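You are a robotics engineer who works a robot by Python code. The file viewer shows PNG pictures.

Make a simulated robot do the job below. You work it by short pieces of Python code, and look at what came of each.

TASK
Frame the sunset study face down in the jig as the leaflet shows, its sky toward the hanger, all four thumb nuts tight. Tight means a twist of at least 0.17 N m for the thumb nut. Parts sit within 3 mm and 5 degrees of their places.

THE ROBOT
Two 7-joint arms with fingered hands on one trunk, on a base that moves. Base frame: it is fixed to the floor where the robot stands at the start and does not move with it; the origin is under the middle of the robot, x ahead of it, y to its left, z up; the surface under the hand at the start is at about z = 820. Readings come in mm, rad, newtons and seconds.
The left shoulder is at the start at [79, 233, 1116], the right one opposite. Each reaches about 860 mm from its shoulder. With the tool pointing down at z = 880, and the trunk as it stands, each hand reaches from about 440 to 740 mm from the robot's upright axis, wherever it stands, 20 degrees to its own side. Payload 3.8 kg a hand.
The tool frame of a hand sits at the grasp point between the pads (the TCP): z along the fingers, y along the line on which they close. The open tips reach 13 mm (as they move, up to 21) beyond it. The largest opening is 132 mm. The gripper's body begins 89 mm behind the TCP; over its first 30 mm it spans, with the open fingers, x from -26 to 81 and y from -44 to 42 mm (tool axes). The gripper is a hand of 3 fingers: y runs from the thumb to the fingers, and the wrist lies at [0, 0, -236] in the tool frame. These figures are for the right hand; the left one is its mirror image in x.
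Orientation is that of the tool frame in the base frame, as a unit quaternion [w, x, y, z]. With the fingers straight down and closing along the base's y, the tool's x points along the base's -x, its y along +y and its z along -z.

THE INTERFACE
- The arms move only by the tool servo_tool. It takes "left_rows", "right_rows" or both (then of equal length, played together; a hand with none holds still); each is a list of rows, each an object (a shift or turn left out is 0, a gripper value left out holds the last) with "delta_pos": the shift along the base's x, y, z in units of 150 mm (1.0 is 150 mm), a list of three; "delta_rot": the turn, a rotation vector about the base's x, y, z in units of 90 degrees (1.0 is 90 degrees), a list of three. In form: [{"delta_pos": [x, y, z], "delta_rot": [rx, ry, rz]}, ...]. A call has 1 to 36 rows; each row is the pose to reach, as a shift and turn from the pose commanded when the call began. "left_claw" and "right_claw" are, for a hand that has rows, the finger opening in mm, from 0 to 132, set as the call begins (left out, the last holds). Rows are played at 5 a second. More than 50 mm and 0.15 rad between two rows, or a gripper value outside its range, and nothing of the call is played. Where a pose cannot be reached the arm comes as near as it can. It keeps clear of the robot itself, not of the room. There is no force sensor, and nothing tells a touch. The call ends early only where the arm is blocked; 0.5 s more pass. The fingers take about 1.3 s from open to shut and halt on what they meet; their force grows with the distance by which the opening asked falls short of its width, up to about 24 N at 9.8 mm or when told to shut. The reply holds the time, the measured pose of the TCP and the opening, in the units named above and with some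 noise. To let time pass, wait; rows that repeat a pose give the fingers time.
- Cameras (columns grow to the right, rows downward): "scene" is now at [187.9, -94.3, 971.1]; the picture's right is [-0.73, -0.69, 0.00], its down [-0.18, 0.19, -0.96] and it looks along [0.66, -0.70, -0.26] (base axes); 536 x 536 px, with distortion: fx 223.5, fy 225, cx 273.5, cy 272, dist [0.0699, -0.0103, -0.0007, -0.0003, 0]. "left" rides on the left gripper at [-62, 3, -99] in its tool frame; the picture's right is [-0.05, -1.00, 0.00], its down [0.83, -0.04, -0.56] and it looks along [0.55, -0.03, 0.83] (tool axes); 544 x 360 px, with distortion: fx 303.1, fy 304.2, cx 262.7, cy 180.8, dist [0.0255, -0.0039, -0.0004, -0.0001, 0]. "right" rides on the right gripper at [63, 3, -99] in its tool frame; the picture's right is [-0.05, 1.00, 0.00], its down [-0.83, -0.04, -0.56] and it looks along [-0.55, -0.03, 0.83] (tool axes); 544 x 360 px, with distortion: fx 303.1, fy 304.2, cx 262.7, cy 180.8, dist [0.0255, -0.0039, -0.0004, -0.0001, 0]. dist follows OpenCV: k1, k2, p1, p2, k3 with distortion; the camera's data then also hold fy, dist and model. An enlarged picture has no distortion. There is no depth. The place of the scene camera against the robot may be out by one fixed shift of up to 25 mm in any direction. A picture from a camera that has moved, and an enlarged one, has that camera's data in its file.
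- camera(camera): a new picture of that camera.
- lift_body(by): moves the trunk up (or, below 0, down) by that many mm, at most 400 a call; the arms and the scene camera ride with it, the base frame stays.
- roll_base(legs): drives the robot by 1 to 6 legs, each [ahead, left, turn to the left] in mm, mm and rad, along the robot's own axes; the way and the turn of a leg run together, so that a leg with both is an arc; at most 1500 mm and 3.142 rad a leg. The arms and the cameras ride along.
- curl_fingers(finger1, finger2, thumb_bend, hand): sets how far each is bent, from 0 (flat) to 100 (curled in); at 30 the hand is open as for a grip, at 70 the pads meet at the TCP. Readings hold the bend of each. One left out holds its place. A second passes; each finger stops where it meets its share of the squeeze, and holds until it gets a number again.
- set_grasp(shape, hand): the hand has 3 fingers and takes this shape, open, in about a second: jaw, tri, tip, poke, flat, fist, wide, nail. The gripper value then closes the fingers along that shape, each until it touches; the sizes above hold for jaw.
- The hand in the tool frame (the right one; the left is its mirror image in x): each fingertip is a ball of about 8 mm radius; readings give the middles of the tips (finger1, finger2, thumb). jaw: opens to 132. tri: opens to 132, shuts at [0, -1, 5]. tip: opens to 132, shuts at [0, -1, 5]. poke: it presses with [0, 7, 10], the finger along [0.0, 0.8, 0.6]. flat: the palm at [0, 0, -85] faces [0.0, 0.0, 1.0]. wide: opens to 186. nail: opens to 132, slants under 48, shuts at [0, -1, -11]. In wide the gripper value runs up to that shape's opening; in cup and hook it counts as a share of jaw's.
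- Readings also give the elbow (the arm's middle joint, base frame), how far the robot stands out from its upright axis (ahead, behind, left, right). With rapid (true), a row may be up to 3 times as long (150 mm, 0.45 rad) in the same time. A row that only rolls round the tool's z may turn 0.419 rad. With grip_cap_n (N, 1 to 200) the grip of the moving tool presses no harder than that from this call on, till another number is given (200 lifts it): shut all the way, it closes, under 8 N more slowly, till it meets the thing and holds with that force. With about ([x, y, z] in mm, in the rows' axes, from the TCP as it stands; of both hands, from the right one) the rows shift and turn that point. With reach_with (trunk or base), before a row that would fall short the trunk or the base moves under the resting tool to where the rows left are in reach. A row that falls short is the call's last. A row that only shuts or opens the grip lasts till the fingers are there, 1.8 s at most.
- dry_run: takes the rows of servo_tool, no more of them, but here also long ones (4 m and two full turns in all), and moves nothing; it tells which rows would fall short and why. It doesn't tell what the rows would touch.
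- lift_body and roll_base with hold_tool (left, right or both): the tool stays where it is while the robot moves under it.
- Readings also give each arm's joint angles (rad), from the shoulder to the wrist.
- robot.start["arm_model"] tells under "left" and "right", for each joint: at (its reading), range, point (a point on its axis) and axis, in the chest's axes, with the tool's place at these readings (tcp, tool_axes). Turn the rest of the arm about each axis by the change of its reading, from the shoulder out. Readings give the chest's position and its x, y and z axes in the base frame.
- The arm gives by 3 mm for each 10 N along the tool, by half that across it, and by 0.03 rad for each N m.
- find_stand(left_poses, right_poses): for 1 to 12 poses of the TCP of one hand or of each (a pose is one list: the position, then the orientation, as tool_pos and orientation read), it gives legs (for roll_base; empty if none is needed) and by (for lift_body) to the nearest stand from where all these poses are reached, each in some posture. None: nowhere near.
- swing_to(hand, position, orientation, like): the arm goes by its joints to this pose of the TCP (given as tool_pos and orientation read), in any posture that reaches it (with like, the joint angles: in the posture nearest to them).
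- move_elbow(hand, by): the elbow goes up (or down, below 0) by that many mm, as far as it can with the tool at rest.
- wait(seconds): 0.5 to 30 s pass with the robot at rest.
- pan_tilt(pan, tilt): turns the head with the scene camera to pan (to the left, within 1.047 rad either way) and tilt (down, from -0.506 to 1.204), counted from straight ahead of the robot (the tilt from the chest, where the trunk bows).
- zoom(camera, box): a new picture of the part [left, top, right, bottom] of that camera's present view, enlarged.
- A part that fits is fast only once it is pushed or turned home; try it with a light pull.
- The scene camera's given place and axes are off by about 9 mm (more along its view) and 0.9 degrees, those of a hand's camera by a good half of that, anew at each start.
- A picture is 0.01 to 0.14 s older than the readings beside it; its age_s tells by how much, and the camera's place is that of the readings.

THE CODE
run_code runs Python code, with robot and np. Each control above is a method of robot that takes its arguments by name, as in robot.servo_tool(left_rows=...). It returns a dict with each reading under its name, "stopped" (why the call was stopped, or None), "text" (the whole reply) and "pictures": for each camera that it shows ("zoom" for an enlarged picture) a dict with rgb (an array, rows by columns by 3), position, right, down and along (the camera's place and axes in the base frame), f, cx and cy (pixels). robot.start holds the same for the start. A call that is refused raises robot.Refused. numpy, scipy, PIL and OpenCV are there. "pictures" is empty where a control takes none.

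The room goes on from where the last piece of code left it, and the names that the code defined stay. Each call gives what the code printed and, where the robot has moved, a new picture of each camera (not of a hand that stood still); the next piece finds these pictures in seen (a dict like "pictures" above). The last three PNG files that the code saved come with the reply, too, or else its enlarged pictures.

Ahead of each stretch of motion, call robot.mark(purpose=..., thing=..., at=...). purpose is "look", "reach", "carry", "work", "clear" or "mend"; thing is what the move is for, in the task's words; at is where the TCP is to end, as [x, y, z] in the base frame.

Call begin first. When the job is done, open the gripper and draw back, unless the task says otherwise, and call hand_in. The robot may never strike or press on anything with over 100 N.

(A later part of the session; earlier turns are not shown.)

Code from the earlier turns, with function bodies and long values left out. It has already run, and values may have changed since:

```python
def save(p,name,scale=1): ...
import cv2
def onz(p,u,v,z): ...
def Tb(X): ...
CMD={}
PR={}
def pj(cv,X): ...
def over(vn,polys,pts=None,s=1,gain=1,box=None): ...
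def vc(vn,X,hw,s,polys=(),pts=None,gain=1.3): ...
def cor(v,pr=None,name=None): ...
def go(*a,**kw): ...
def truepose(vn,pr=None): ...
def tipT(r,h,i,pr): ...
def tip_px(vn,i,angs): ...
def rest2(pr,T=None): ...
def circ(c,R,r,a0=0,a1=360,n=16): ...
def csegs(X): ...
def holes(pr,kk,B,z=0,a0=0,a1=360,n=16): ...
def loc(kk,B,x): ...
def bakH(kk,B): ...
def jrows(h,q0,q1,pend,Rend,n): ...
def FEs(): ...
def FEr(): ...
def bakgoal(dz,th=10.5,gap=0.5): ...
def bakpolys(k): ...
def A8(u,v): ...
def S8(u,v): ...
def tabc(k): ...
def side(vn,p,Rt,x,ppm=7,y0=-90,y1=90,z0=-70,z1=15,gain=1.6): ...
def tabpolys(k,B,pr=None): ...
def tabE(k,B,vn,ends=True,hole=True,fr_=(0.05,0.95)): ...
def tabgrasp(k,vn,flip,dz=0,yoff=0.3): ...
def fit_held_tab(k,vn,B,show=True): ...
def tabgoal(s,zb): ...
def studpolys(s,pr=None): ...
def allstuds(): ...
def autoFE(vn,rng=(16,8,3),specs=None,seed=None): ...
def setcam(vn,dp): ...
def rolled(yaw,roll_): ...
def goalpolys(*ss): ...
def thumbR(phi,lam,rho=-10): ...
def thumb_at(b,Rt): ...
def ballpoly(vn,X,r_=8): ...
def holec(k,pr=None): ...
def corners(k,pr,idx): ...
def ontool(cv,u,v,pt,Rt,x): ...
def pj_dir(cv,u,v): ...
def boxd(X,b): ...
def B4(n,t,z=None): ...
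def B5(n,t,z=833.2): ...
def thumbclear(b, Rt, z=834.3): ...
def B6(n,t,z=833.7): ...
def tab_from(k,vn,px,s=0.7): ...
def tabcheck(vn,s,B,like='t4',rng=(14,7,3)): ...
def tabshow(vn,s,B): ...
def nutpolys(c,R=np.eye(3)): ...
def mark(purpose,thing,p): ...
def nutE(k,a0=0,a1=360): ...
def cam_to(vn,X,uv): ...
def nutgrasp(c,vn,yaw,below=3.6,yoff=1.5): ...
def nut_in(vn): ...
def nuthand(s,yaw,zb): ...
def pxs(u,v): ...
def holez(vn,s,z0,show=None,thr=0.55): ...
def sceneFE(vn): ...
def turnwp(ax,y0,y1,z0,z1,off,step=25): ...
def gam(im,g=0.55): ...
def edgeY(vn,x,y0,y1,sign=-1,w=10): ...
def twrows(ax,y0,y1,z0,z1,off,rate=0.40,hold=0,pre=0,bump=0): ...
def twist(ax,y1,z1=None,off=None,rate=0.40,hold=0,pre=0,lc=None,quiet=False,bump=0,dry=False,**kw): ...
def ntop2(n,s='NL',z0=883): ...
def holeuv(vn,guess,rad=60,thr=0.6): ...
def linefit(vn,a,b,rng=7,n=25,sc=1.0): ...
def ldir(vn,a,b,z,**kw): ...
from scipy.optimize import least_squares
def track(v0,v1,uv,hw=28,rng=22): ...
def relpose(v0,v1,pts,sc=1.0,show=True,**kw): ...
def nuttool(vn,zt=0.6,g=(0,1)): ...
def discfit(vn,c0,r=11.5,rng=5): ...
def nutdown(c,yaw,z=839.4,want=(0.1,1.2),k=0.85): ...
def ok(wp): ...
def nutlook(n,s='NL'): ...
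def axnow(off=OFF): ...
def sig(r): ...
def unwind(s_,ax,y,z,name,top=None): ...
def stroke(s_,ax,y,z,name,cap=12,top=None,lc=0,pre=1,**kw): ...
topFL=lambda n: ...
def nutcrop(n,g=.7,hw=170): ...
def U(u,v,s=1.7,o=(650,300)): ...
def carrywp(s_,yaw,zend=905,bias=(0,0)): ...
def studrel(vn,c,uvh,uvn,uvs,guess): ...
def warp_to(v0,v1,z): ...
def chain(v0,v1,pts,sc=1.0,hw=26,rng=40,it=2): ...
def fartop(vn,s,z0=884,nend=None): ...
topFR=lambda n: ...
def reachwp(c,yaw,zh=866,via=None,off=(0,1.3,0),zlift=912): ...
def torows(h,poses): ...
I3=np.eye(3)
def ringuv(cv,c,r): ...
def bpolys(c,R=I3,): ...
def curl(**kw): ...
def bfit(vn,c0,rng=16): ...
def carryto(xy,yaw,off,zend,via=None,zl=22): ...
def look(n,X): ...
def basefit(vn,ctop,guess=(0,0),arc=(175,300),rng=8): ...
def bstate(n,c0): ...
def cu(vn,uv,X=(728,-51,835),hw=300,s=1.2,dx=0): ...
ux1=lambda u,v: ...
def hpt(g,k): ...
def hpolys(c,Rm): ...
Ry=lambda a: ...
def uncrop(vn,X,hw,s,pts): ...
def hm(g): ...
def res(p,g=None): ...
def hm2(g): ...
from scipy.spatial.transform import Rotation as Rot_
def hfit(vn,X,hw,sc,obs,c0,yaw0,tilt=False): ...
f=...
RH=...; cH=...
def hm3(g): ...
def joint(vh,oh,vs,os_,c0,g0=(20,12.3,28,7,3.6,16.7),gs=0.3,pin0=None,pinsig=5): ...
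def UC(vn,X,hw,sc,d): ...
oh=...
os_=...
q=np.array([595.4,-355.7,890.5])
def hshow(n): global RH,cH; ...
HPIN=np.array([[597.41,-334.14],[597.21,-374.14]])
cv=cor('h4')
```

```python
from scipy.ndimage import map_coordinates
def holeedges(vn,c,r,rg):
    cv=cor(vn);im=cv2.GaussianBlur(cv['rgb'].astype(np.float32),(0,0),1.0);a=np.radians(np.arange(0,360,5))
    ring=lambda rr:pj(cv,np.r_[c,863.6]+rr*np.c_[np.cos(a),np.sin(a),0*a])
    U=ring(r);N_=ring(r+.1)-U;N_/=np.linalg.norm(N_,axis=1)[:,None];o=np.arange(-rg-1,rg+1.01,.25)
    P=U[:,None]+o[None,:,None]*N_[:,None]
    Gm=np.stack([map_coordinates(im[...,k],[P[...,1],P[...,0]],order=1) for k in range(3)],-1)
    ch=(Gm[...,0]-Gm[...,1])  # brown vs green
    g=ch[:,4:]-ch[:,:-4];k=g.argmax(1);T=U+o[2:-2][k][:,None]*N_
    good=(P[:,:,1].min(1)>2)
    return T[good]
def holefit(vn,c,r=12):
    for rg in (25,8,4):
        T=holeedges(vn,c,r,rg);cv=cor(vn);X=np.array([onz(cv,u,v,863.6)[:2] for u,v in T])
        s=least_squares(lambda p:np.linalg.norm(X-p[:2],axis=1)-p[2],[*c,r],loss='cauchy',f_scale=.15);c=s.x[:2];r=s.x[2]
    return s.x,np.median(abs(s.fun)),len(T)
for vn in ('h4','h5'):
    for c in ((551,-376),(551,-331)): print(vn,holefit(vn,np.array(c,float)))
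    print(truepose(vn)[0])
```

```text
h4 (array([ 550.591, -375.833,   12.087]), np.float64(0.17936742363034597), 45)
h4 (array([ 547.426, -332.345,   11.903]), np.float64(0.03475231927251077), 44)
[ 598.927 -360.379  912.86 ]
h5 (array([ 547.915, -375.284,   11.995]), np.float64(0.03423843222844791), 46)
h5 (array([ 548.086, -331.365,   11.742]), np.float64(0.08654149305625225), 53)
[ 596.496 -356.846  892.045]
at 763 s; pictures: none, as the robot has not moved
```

```python
HO={}
ims=[]
for vn,cs in (('h4',((547.3,-376.2),(547.4,-332.3))),('h5',((547.9,-375.3),(548,-331.3)))):
    HO[vn]=[]
    for c in cs:
        c=np.array(c)
        for rg in (6,4,3):
            T=holeedges(vn,c,11.95,rg);cv=cor(vn);X=np.array([onz(cv,u,v,863.6)[:2] for u,v in T])
            s=least_squares(lambda p:np.linalg.norm(X-p[:2],axis=1)-p[2],[*c,11.95],loss='cauchy',f_scale=.1);c=s.x[:2]
        print(vn,s.x,np.median(abs(s.fun)),len(T));HO[vn].append(s.x)
    ims.append(over(vn,[circ(np.r_[h[:2],863.6],I3,h[2],n=48) for h in HO[vn]],s=1.7,gain=1.5,box=[650,0,1480,280]))
save(np.vstack(ims),'a.png')
```

```text
h4 [ 547.297 -376.378   11.972] 0.04803844802990831 38
h4 [ 547.333 -332.299   11.972] 0.031306080347249576 43
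h5 [ 547.916 -375.28    11.989] 0.03553168752618063 46
h5 [ 547.906 -331.102   11.989] 0.038830706110354996 52
at 763 s; pictures: a.png
```

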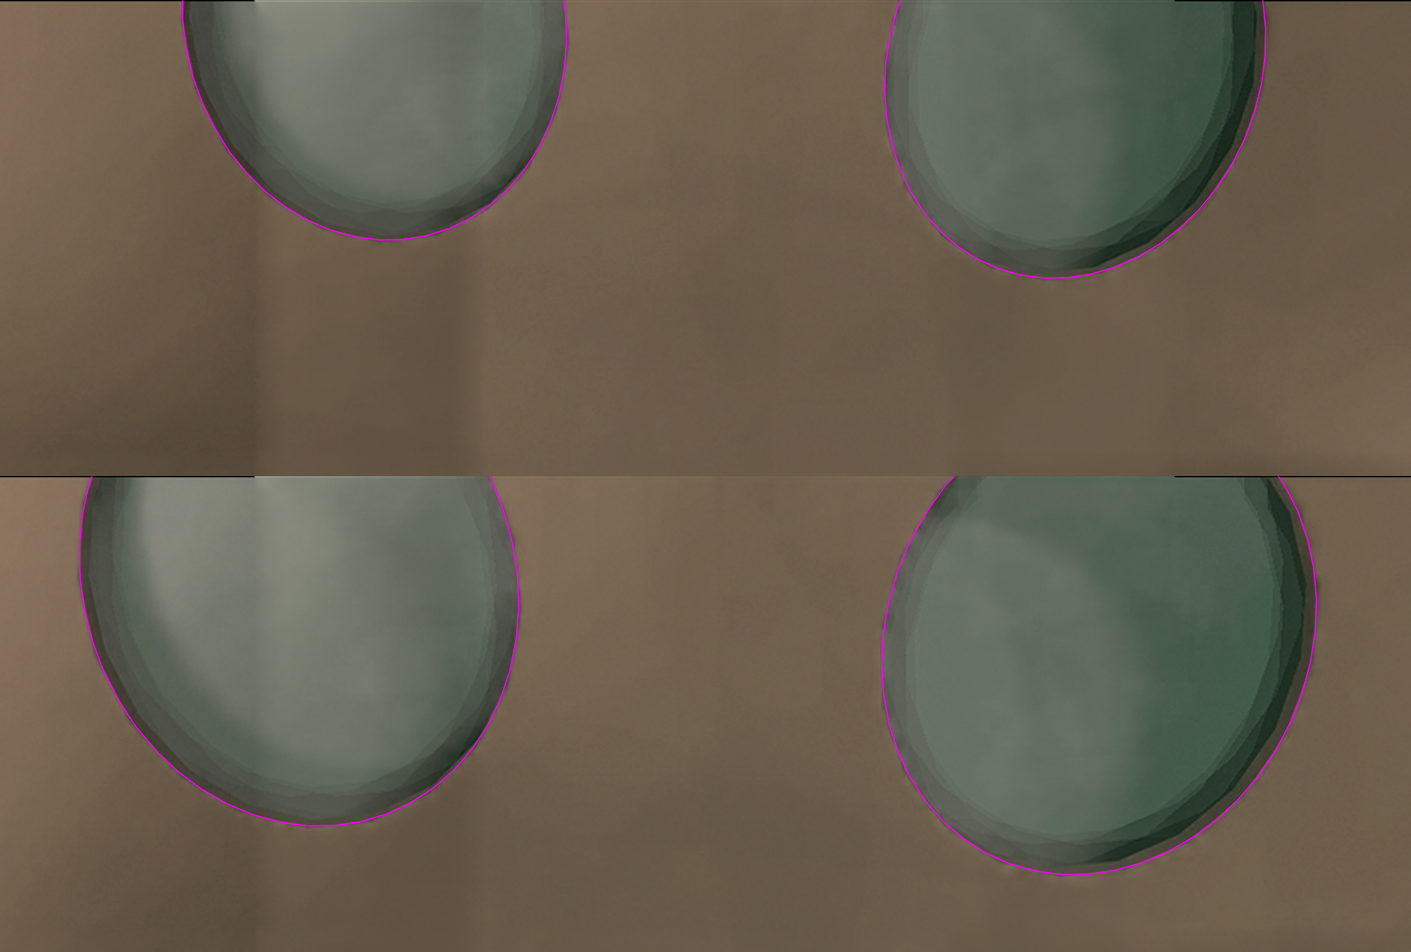

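```python
def joint2(vh,oh,vs,os_,c0,holes,g0=(20,12.46,28.02,6.85,3.75,16.5),gs=0.15):
    ph=PR['v_'+vh].copy();cs=cor(vs);oh=dict(oh)
    c_=cor(vh);oh['oR'],oh['oL']=pj(c_,np.array([np.r_[h[:2],863.6] for h in holes]))
    pin0=np.r_[HPIN.mean(0),-0.1]
    def parts(p):
        R_=Ry(p[3])@Rot_.from_rotvec(np.radians([p[4],p[5],0])).as_matrix()
        g=np.r_[20,p[12:17]]
        d={k:p[:3]+R_@np.array(v) for k,v in hm3(g).items()}
        for sd,y in (('R',-1),('L',1)):
            q=np.r_[p[6:8],0]+Ry(p[8])@[0,20*y,0];d['pin'+sd]=q+[0,0,869.4];d['pb'+sd]=q+[0,0,863.6]
            d['o'+sd]=np.r_[p[6:8],863.6]+Ry(p[8])@[-50,22.03*y-0.15,0]
        return d,R_
    wh=np.array([[0.5 if k[0]=='o' else 1.5]*2 for k in oh])
    def res(p):
        PR['v_'+vh]=ph+np.r_[0,0,0,p[9:12]];ch=cor(vh);d,_=parts(p)
        r=[((pj(ch,np.array([d[k] for k in oh]))-np.array(list(oh.values())))/wh).ravel(),(pj(cs,np.array([d[k] for k in os_]))-np.array(list(os_.values()))).ravel()/0.8]
        return np.r_[r[0],r[1],p[9:12]/1.5,(p[12:17]-g0[1:])/gs,p[4:6]/3,(p[6:9]-pin0)/0.3]
    s=least_squares(res,[*c0,-0.3,0,0,*pin0,0,0,0,*g0[1:]]);res(s.x);p=s.x
    cov=np.linalg.inv(s.jac.T@s.jac)
    a=np.zeros((3,len(p)));a[0,[6,0]]=1,-1;a[1,[7,1]]=1,-1;a[2,[8,3]]=1,-1
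    print('hanger',p[:6].round(2),'pins',p[6:9].round(2),'cam',p[9:12].round(2),'geo',p[12:].round(2));print('res',s.fun.round(1))
    print('need',(a@p).round(2),'+-',np.sqrt(np.diag(a@cov@a.T)).round(2))
    P,Rm=truepose(vh);print('TCP',P.round(2),'in tool',(Rm.T@(p[:3]-P)).round(2))
    return p,parts(p)[1]
oh=UC('h5',cH,480,1.5,dict(bNR=(528,746),bNL=(917,766),bFR=(528,917),bFL=(894,937),pNL=(1124,687),uNL=(1119,657)))
os_=UC('h5s',np.r_[HPIN.mean(0),875],200,3.6,dict(pNL=(287,752),uNL=(283,807),pFL=(243,642),pNR=(1284,775),uNR=(1276,834),bNL=(583,551),bFR=(943,457),pinL=(368,795),pinR=(1056,814)))
p5,R5=joint2('h5',oh,'h5s',os_,cH,HO['h5'])
```

```text
hanger [ 596.03 -355.2   872.94   -0.09   -0.08    1.73] pins [ 597.27 -354.16    0.01] cam [-1.08 -0.78 -0.04] geo [12.36 27.98  6.77  3.7  16.56]
res [ 0.2 -0.1  0.1  0.4  0.5  0.7 -0.3  0.   0.4 -1.8 -1.4  0.4 -0.2  0.   0.2  0.1 -0.1 -0.9 -0.2  0.1 -0.9 -0.5  0.  -0.   0.1 -0.2 -0.5  0.3  1.2
  0.9  0.2  0.1  0.  -0.2 -0.7 -0.5 -0.  -0.7 -0.3 -0.6 -0.3  0.4 -0.   0.6 -0.1 -0.1  0.4]
need [1.24 1.04 0.1 ] +- [0.2  0.08 0.27]
TCP [ 595.9  -357.97  891.65] in tool [ 0.18 -2.82 18.71]
at 763 s; pictures: none, as the robot has not moved
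```

```python
q=np.array([596.6,-354.7,888.2])
go(left=[(q,180.5,2)],hold=1)
hshow('h6')
def holes2(vn,cs=((547.5,-376),(547.5,-332))):
    out=[]
    for c in cs:
        c=np.array(c,float)
        for rg in (16,6,4,3):
            T=holeedges(vn,c,11.95,rg);cv=cor(vn);X=np.array([onz(cv,u,v,863.6)[:2] for u,v in T])
            s=least_squares(lambda p:np.r_[np.linalg.norm(X-p[:2],axis=1)-p[2],(p[2]-11.98)*(5 if rg>5 else .1)],[*c,11.95],loss='cauchy',f_scale=.3 if rg>5 else .1);c=s.x[:2]
        print(vn,s.x,np.median(abs(s.fun)).round(3),len(T));out.append(s.x)
    return out
HO['h6']=holes2('h6');print(truepose('h6')[0],cH)
```

```text
left pos [ 595.513 -355.208  887.7  ] yaw -179.51 z-axis [  -0.2   -0.2 -100. ] err [-1.087 -0.508 -0.5  ] [-0.136  0.089 -0.007] grip 20.3 tri 
   tips [[-12.0, 14.1, 5.1], [12.4, 13.8, 5.0], [0.6, -20.8, 4.5]] q [2.213, 0.346, -1.854, 1.269, -1.075, 1.154, 2.798] elbow [ 473. -104. 1232.]
t 763.7 base [ 104.818 -266.002] head -0.003 chest z 1135.4 stopped None
h6 [ 547.881 -375.631   11.853] 0.042 46
h6 [ 547.928 -331.878   11.887] 0.036 52
[ 596.952 -356.189  887.857] [ 597.29  -353.296  868.878]
at 764 s; pictures: scene, a.png, b.png
```

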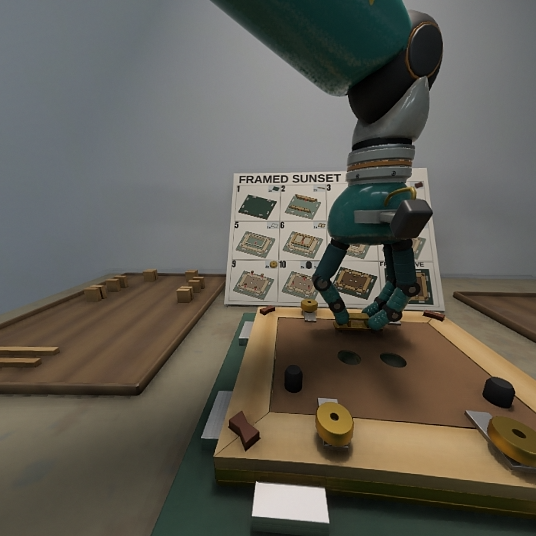

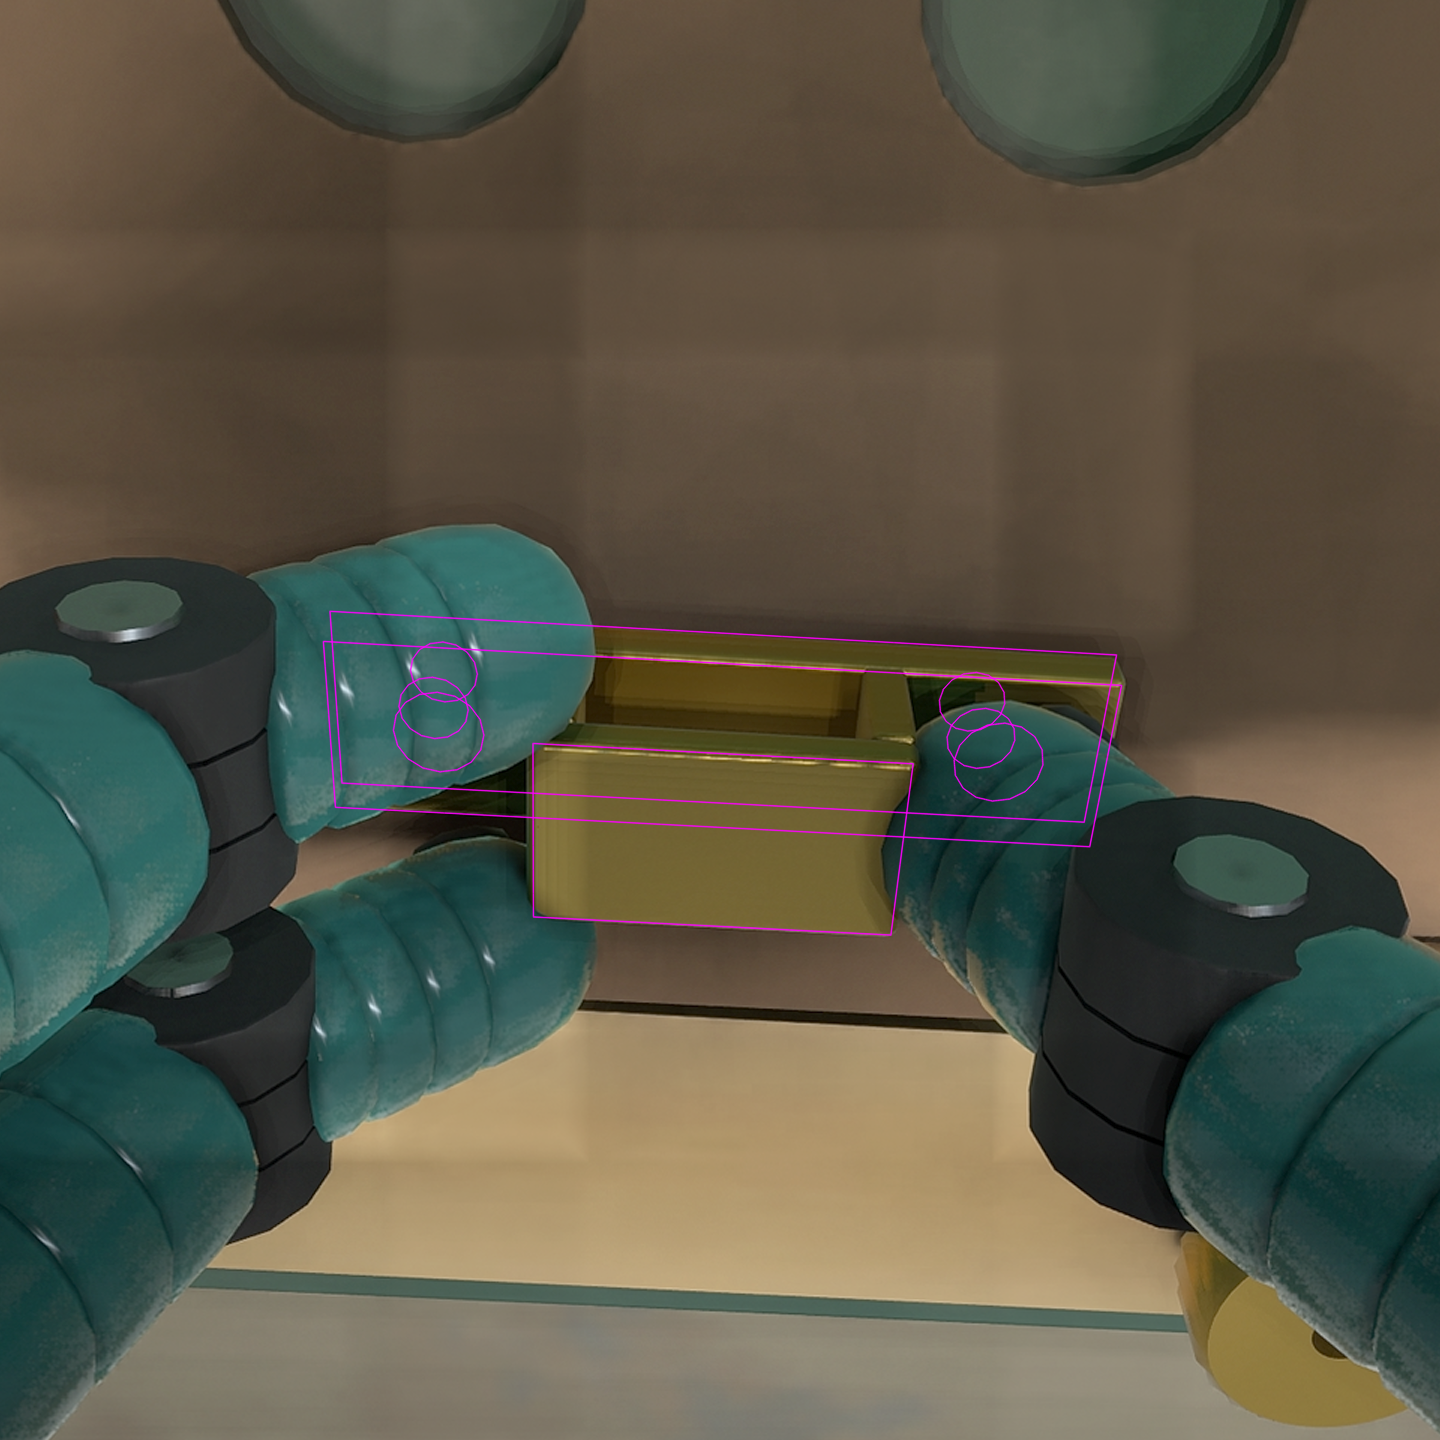

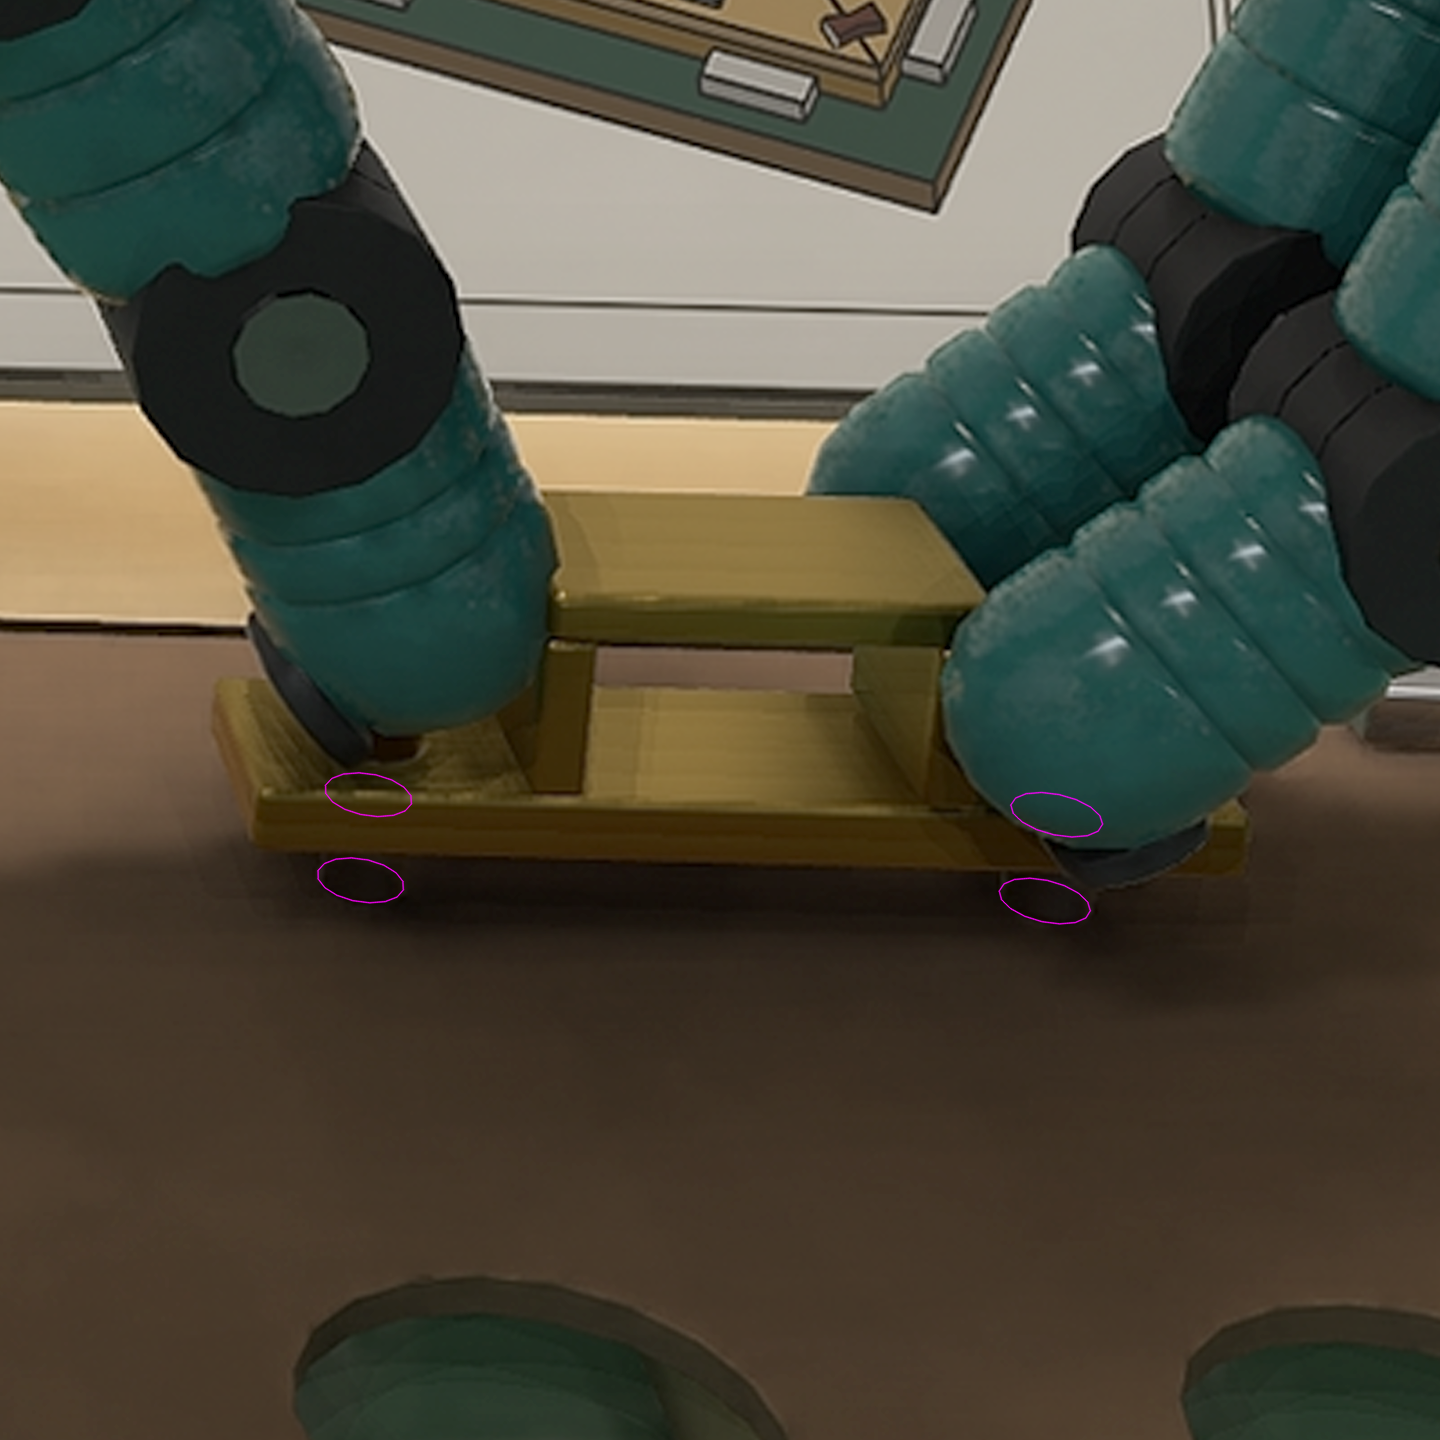

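```python
OH=dict(bNR=(528,746),bNL=(917,766),bFR=(528,917),bFL=(894,937),pNL=(1124,687),uNL=(1119,657))
oh=UC('h6',cH,480,1.5,OH)
os_=UC('h6s',np.r_[HPIN.mean(0),875],200,3.6,dict(pNL=(257,794),uNL=(253,848),pFL=(215,682),pNR=(1250,818),uNR=(1242,876),bNL=(553,596),bFR=(913,499),pinL=(368,795),pinR=(1056,814)))
p6,R6=joint2('h6',oh,'h6s',os_,cH,HO['h6'])
```

```text
hanger [ 596.47 -353.87  869.92   -0.09   -0.01    1.43] pins [ 597.28 -354.14   -0.07] cam [-0.45 -0.17 -1.08] geo [12.36 28.03  6.75  3.69 16.56]
res [ 0.3  0.   0.2  0.1  0.6  1.  -0.1 -0.1  0.4 -1.8 -1.5  0.6 -0.3 -0.   0.2  0.1  0.1 -1.  -0.1  0.1 -0.8 -0.6  0.2  0.1  0.2 -0.  -0.6  0.1  1.1
  1.1  0.1 -0.  -0.1 -0.1 -0.3 -0.1 -0.7 -0.7  0.1 -0.7 -0.4  0.4 -0.   0.5 -0.1  0.   0.1]
need [ 0.81 -0.27  0.03] +- [0.2  0.08 0.27]
TCP [ 596.24 -356.68  888.66] in tool [ 0.3  -2.8  18.74]
at 764 s; pictures: none, as the robot has not moved
```

```python
q=np.array([597.4,-354.9,884.4])
mark('carry','hanger',q)
go(left=[(q+[0,0,3.2],180.5,1),(q,180.5,1.6)],hold=1)
hshow('h7')
HO['h7']=holes2('h7');print(truepose('h7')[0],cH)
```

```text
left pos [ 597.482 -355.238  884.4  ] yaw -179.51 z-axis [  -0.2   -0.2 -100. ] err [ 0.082 -0.338  0.   ] [-0.136  0.089 -0.007] grip 20.4 tri 
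   tips [[-12.0, 14.1, 5.1], [12.4, 13.8, 5.0], [0.6, -20.8, 4.5]] q [2.206, 0.34, -1.857, 1.26, -1.079, 1.152, 2.793] elbow [ 478. -102. 1228.]
t 765.0 base [ 104.818 -266.002] head -0.003 chest z 1135.4 stopped None
h7 [ 547.384 -374.81    11.998] 0.045 44
h7 [ 547.389 -330.66    11.98 ] 0.036 49
[ 597.889 -355.025  885.05 ] [ 598.166 -352.181  866.062]
at 765 s; pictures: scene, left, a.png, b.png
```

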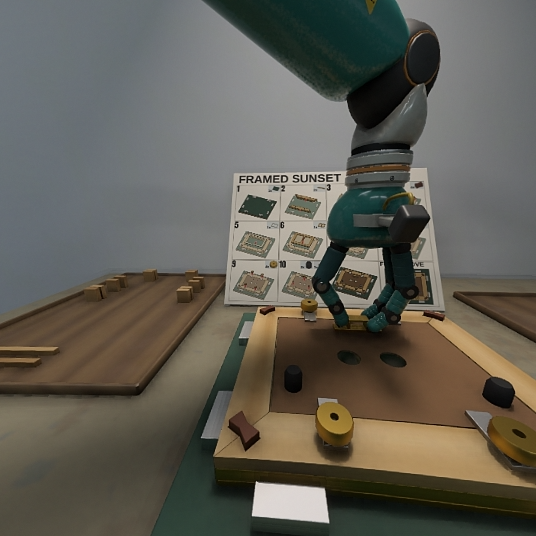

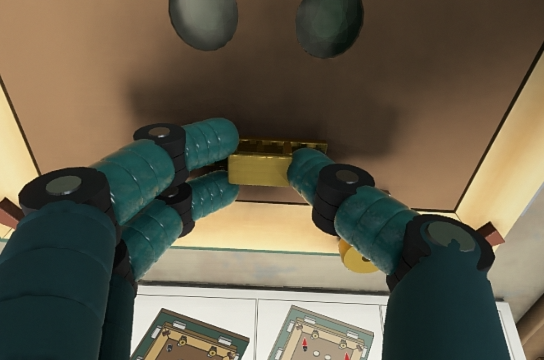

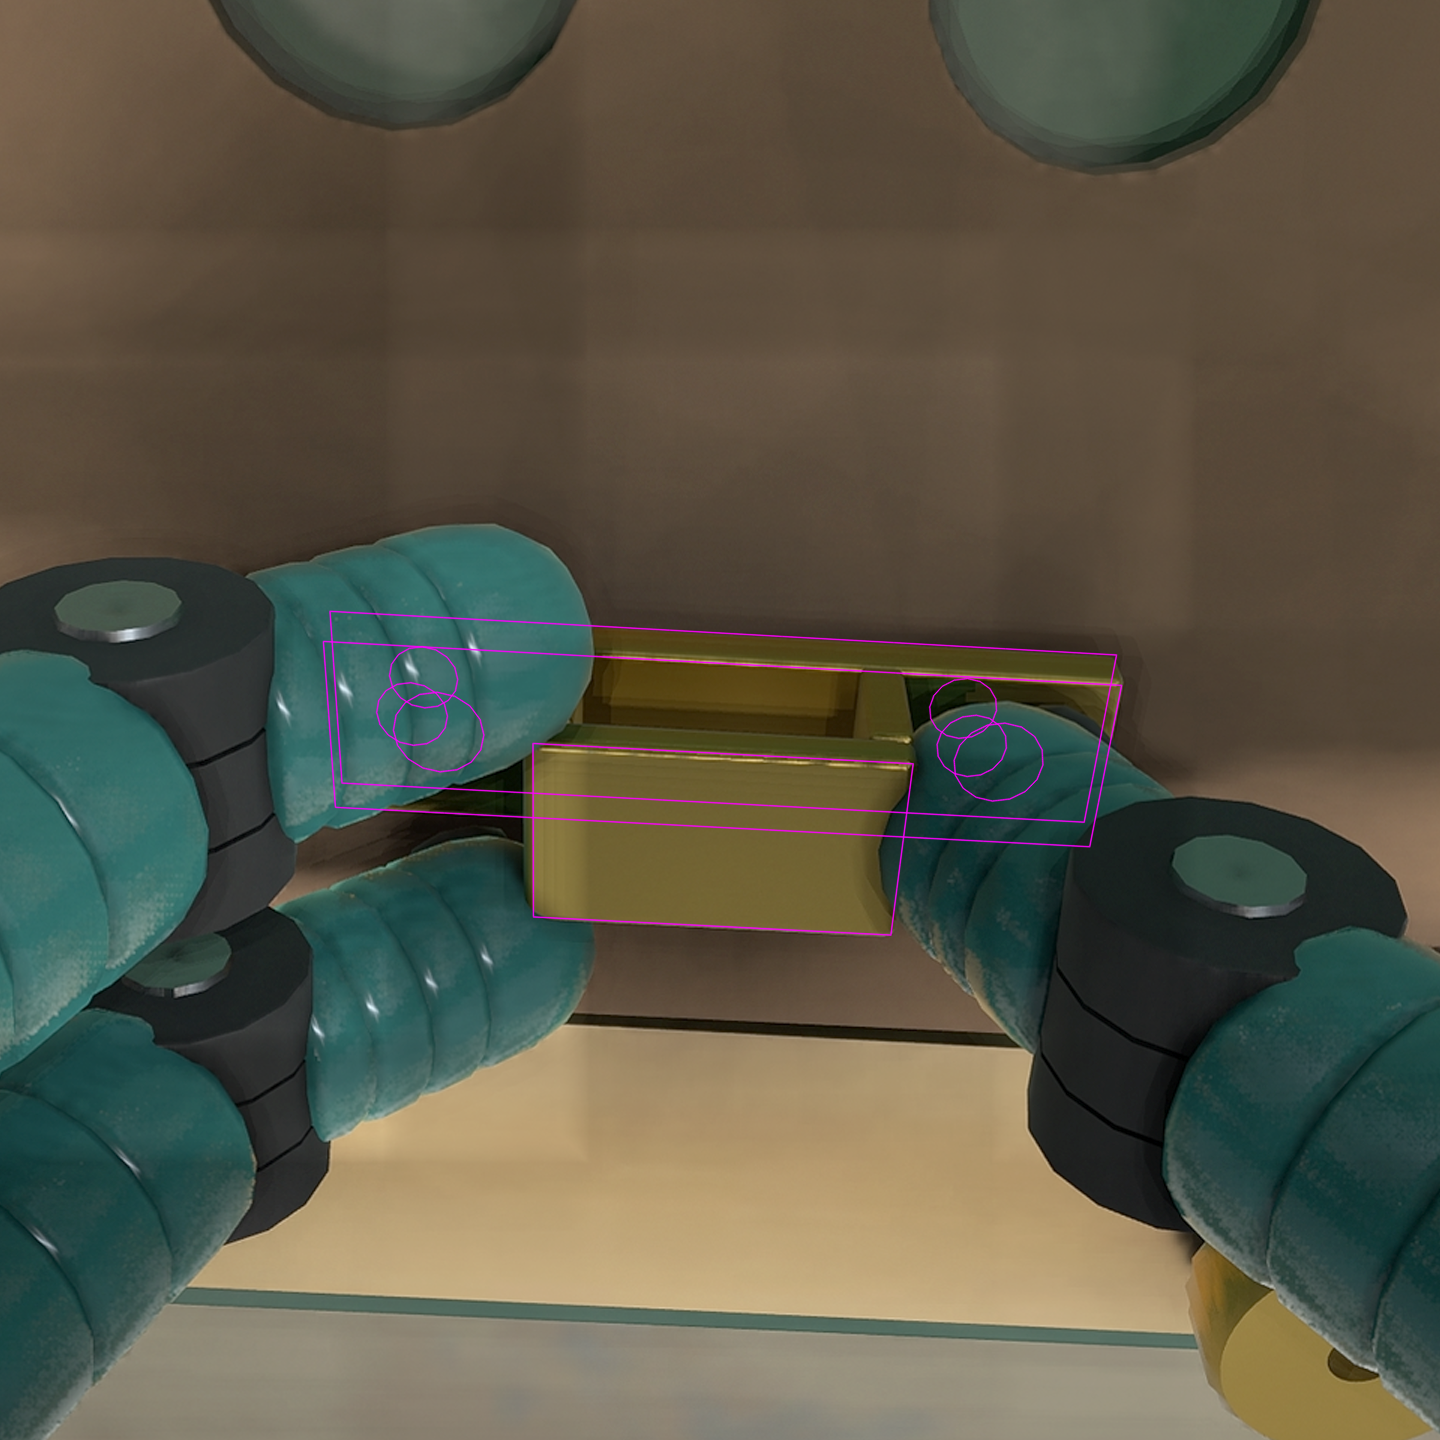

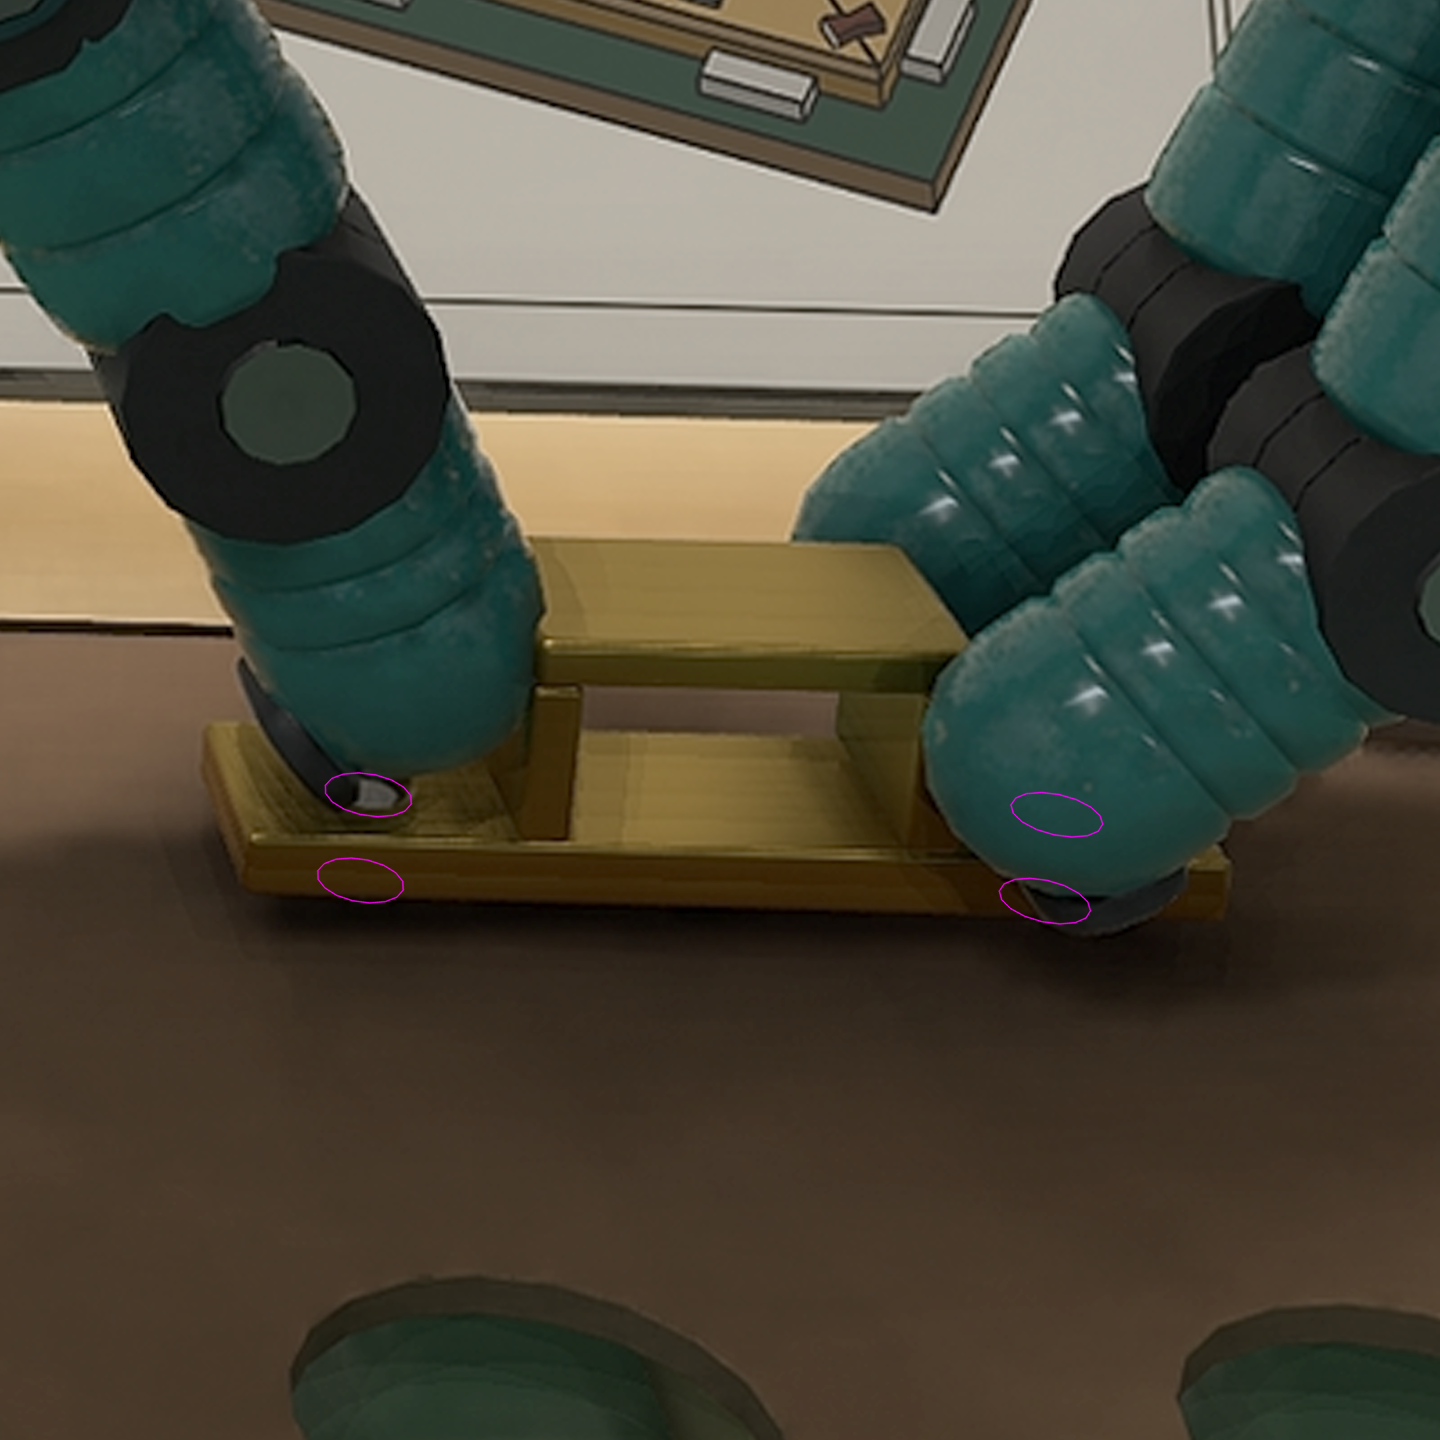

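```python
q=np.array([597.2,-354.9,885.1])
mark('work','hanger',q)
go(left=[(q,180.5,2)],lc=27,hold=1)
hshow('h8')
HO['h8']=holes2('h8',((547.4,-375.3),(547.4,-331.2)));print(truepose('h8')[0],cH)
```

```text
left pos [ 597.559 -356.184  885.4  ] yaw -179.51 z-axis [  -0.2   -0.2 -100. ] err [ 0.359 -1.284  0.3  ] [-0.136  0.089 -0.007] grip 27.1 tri 
   tips [[-12.4, 20.7, 4.8], [12.7, 21.2, 5.4], [-0.1, -23.5, 3.9]] q [2.206, 0.342, -1.857, 1.26, -1.079, 1.152, 2.793] elbow [ 475. -103. 1229.]
t 766.4 base [ 104.818 -266.002] head -0.003 chest z 1135.4 stopped None
h8 [ 547.379 -374.747   11.985] 0.037 43
h8 [ 547.384 -330.585   11.981] 0.035 48
[ 598.108 -354.819  885.622] [ 598.407 -351.989  866.632]
at 766 s; pictures: scene, left, a.png, b.png
```

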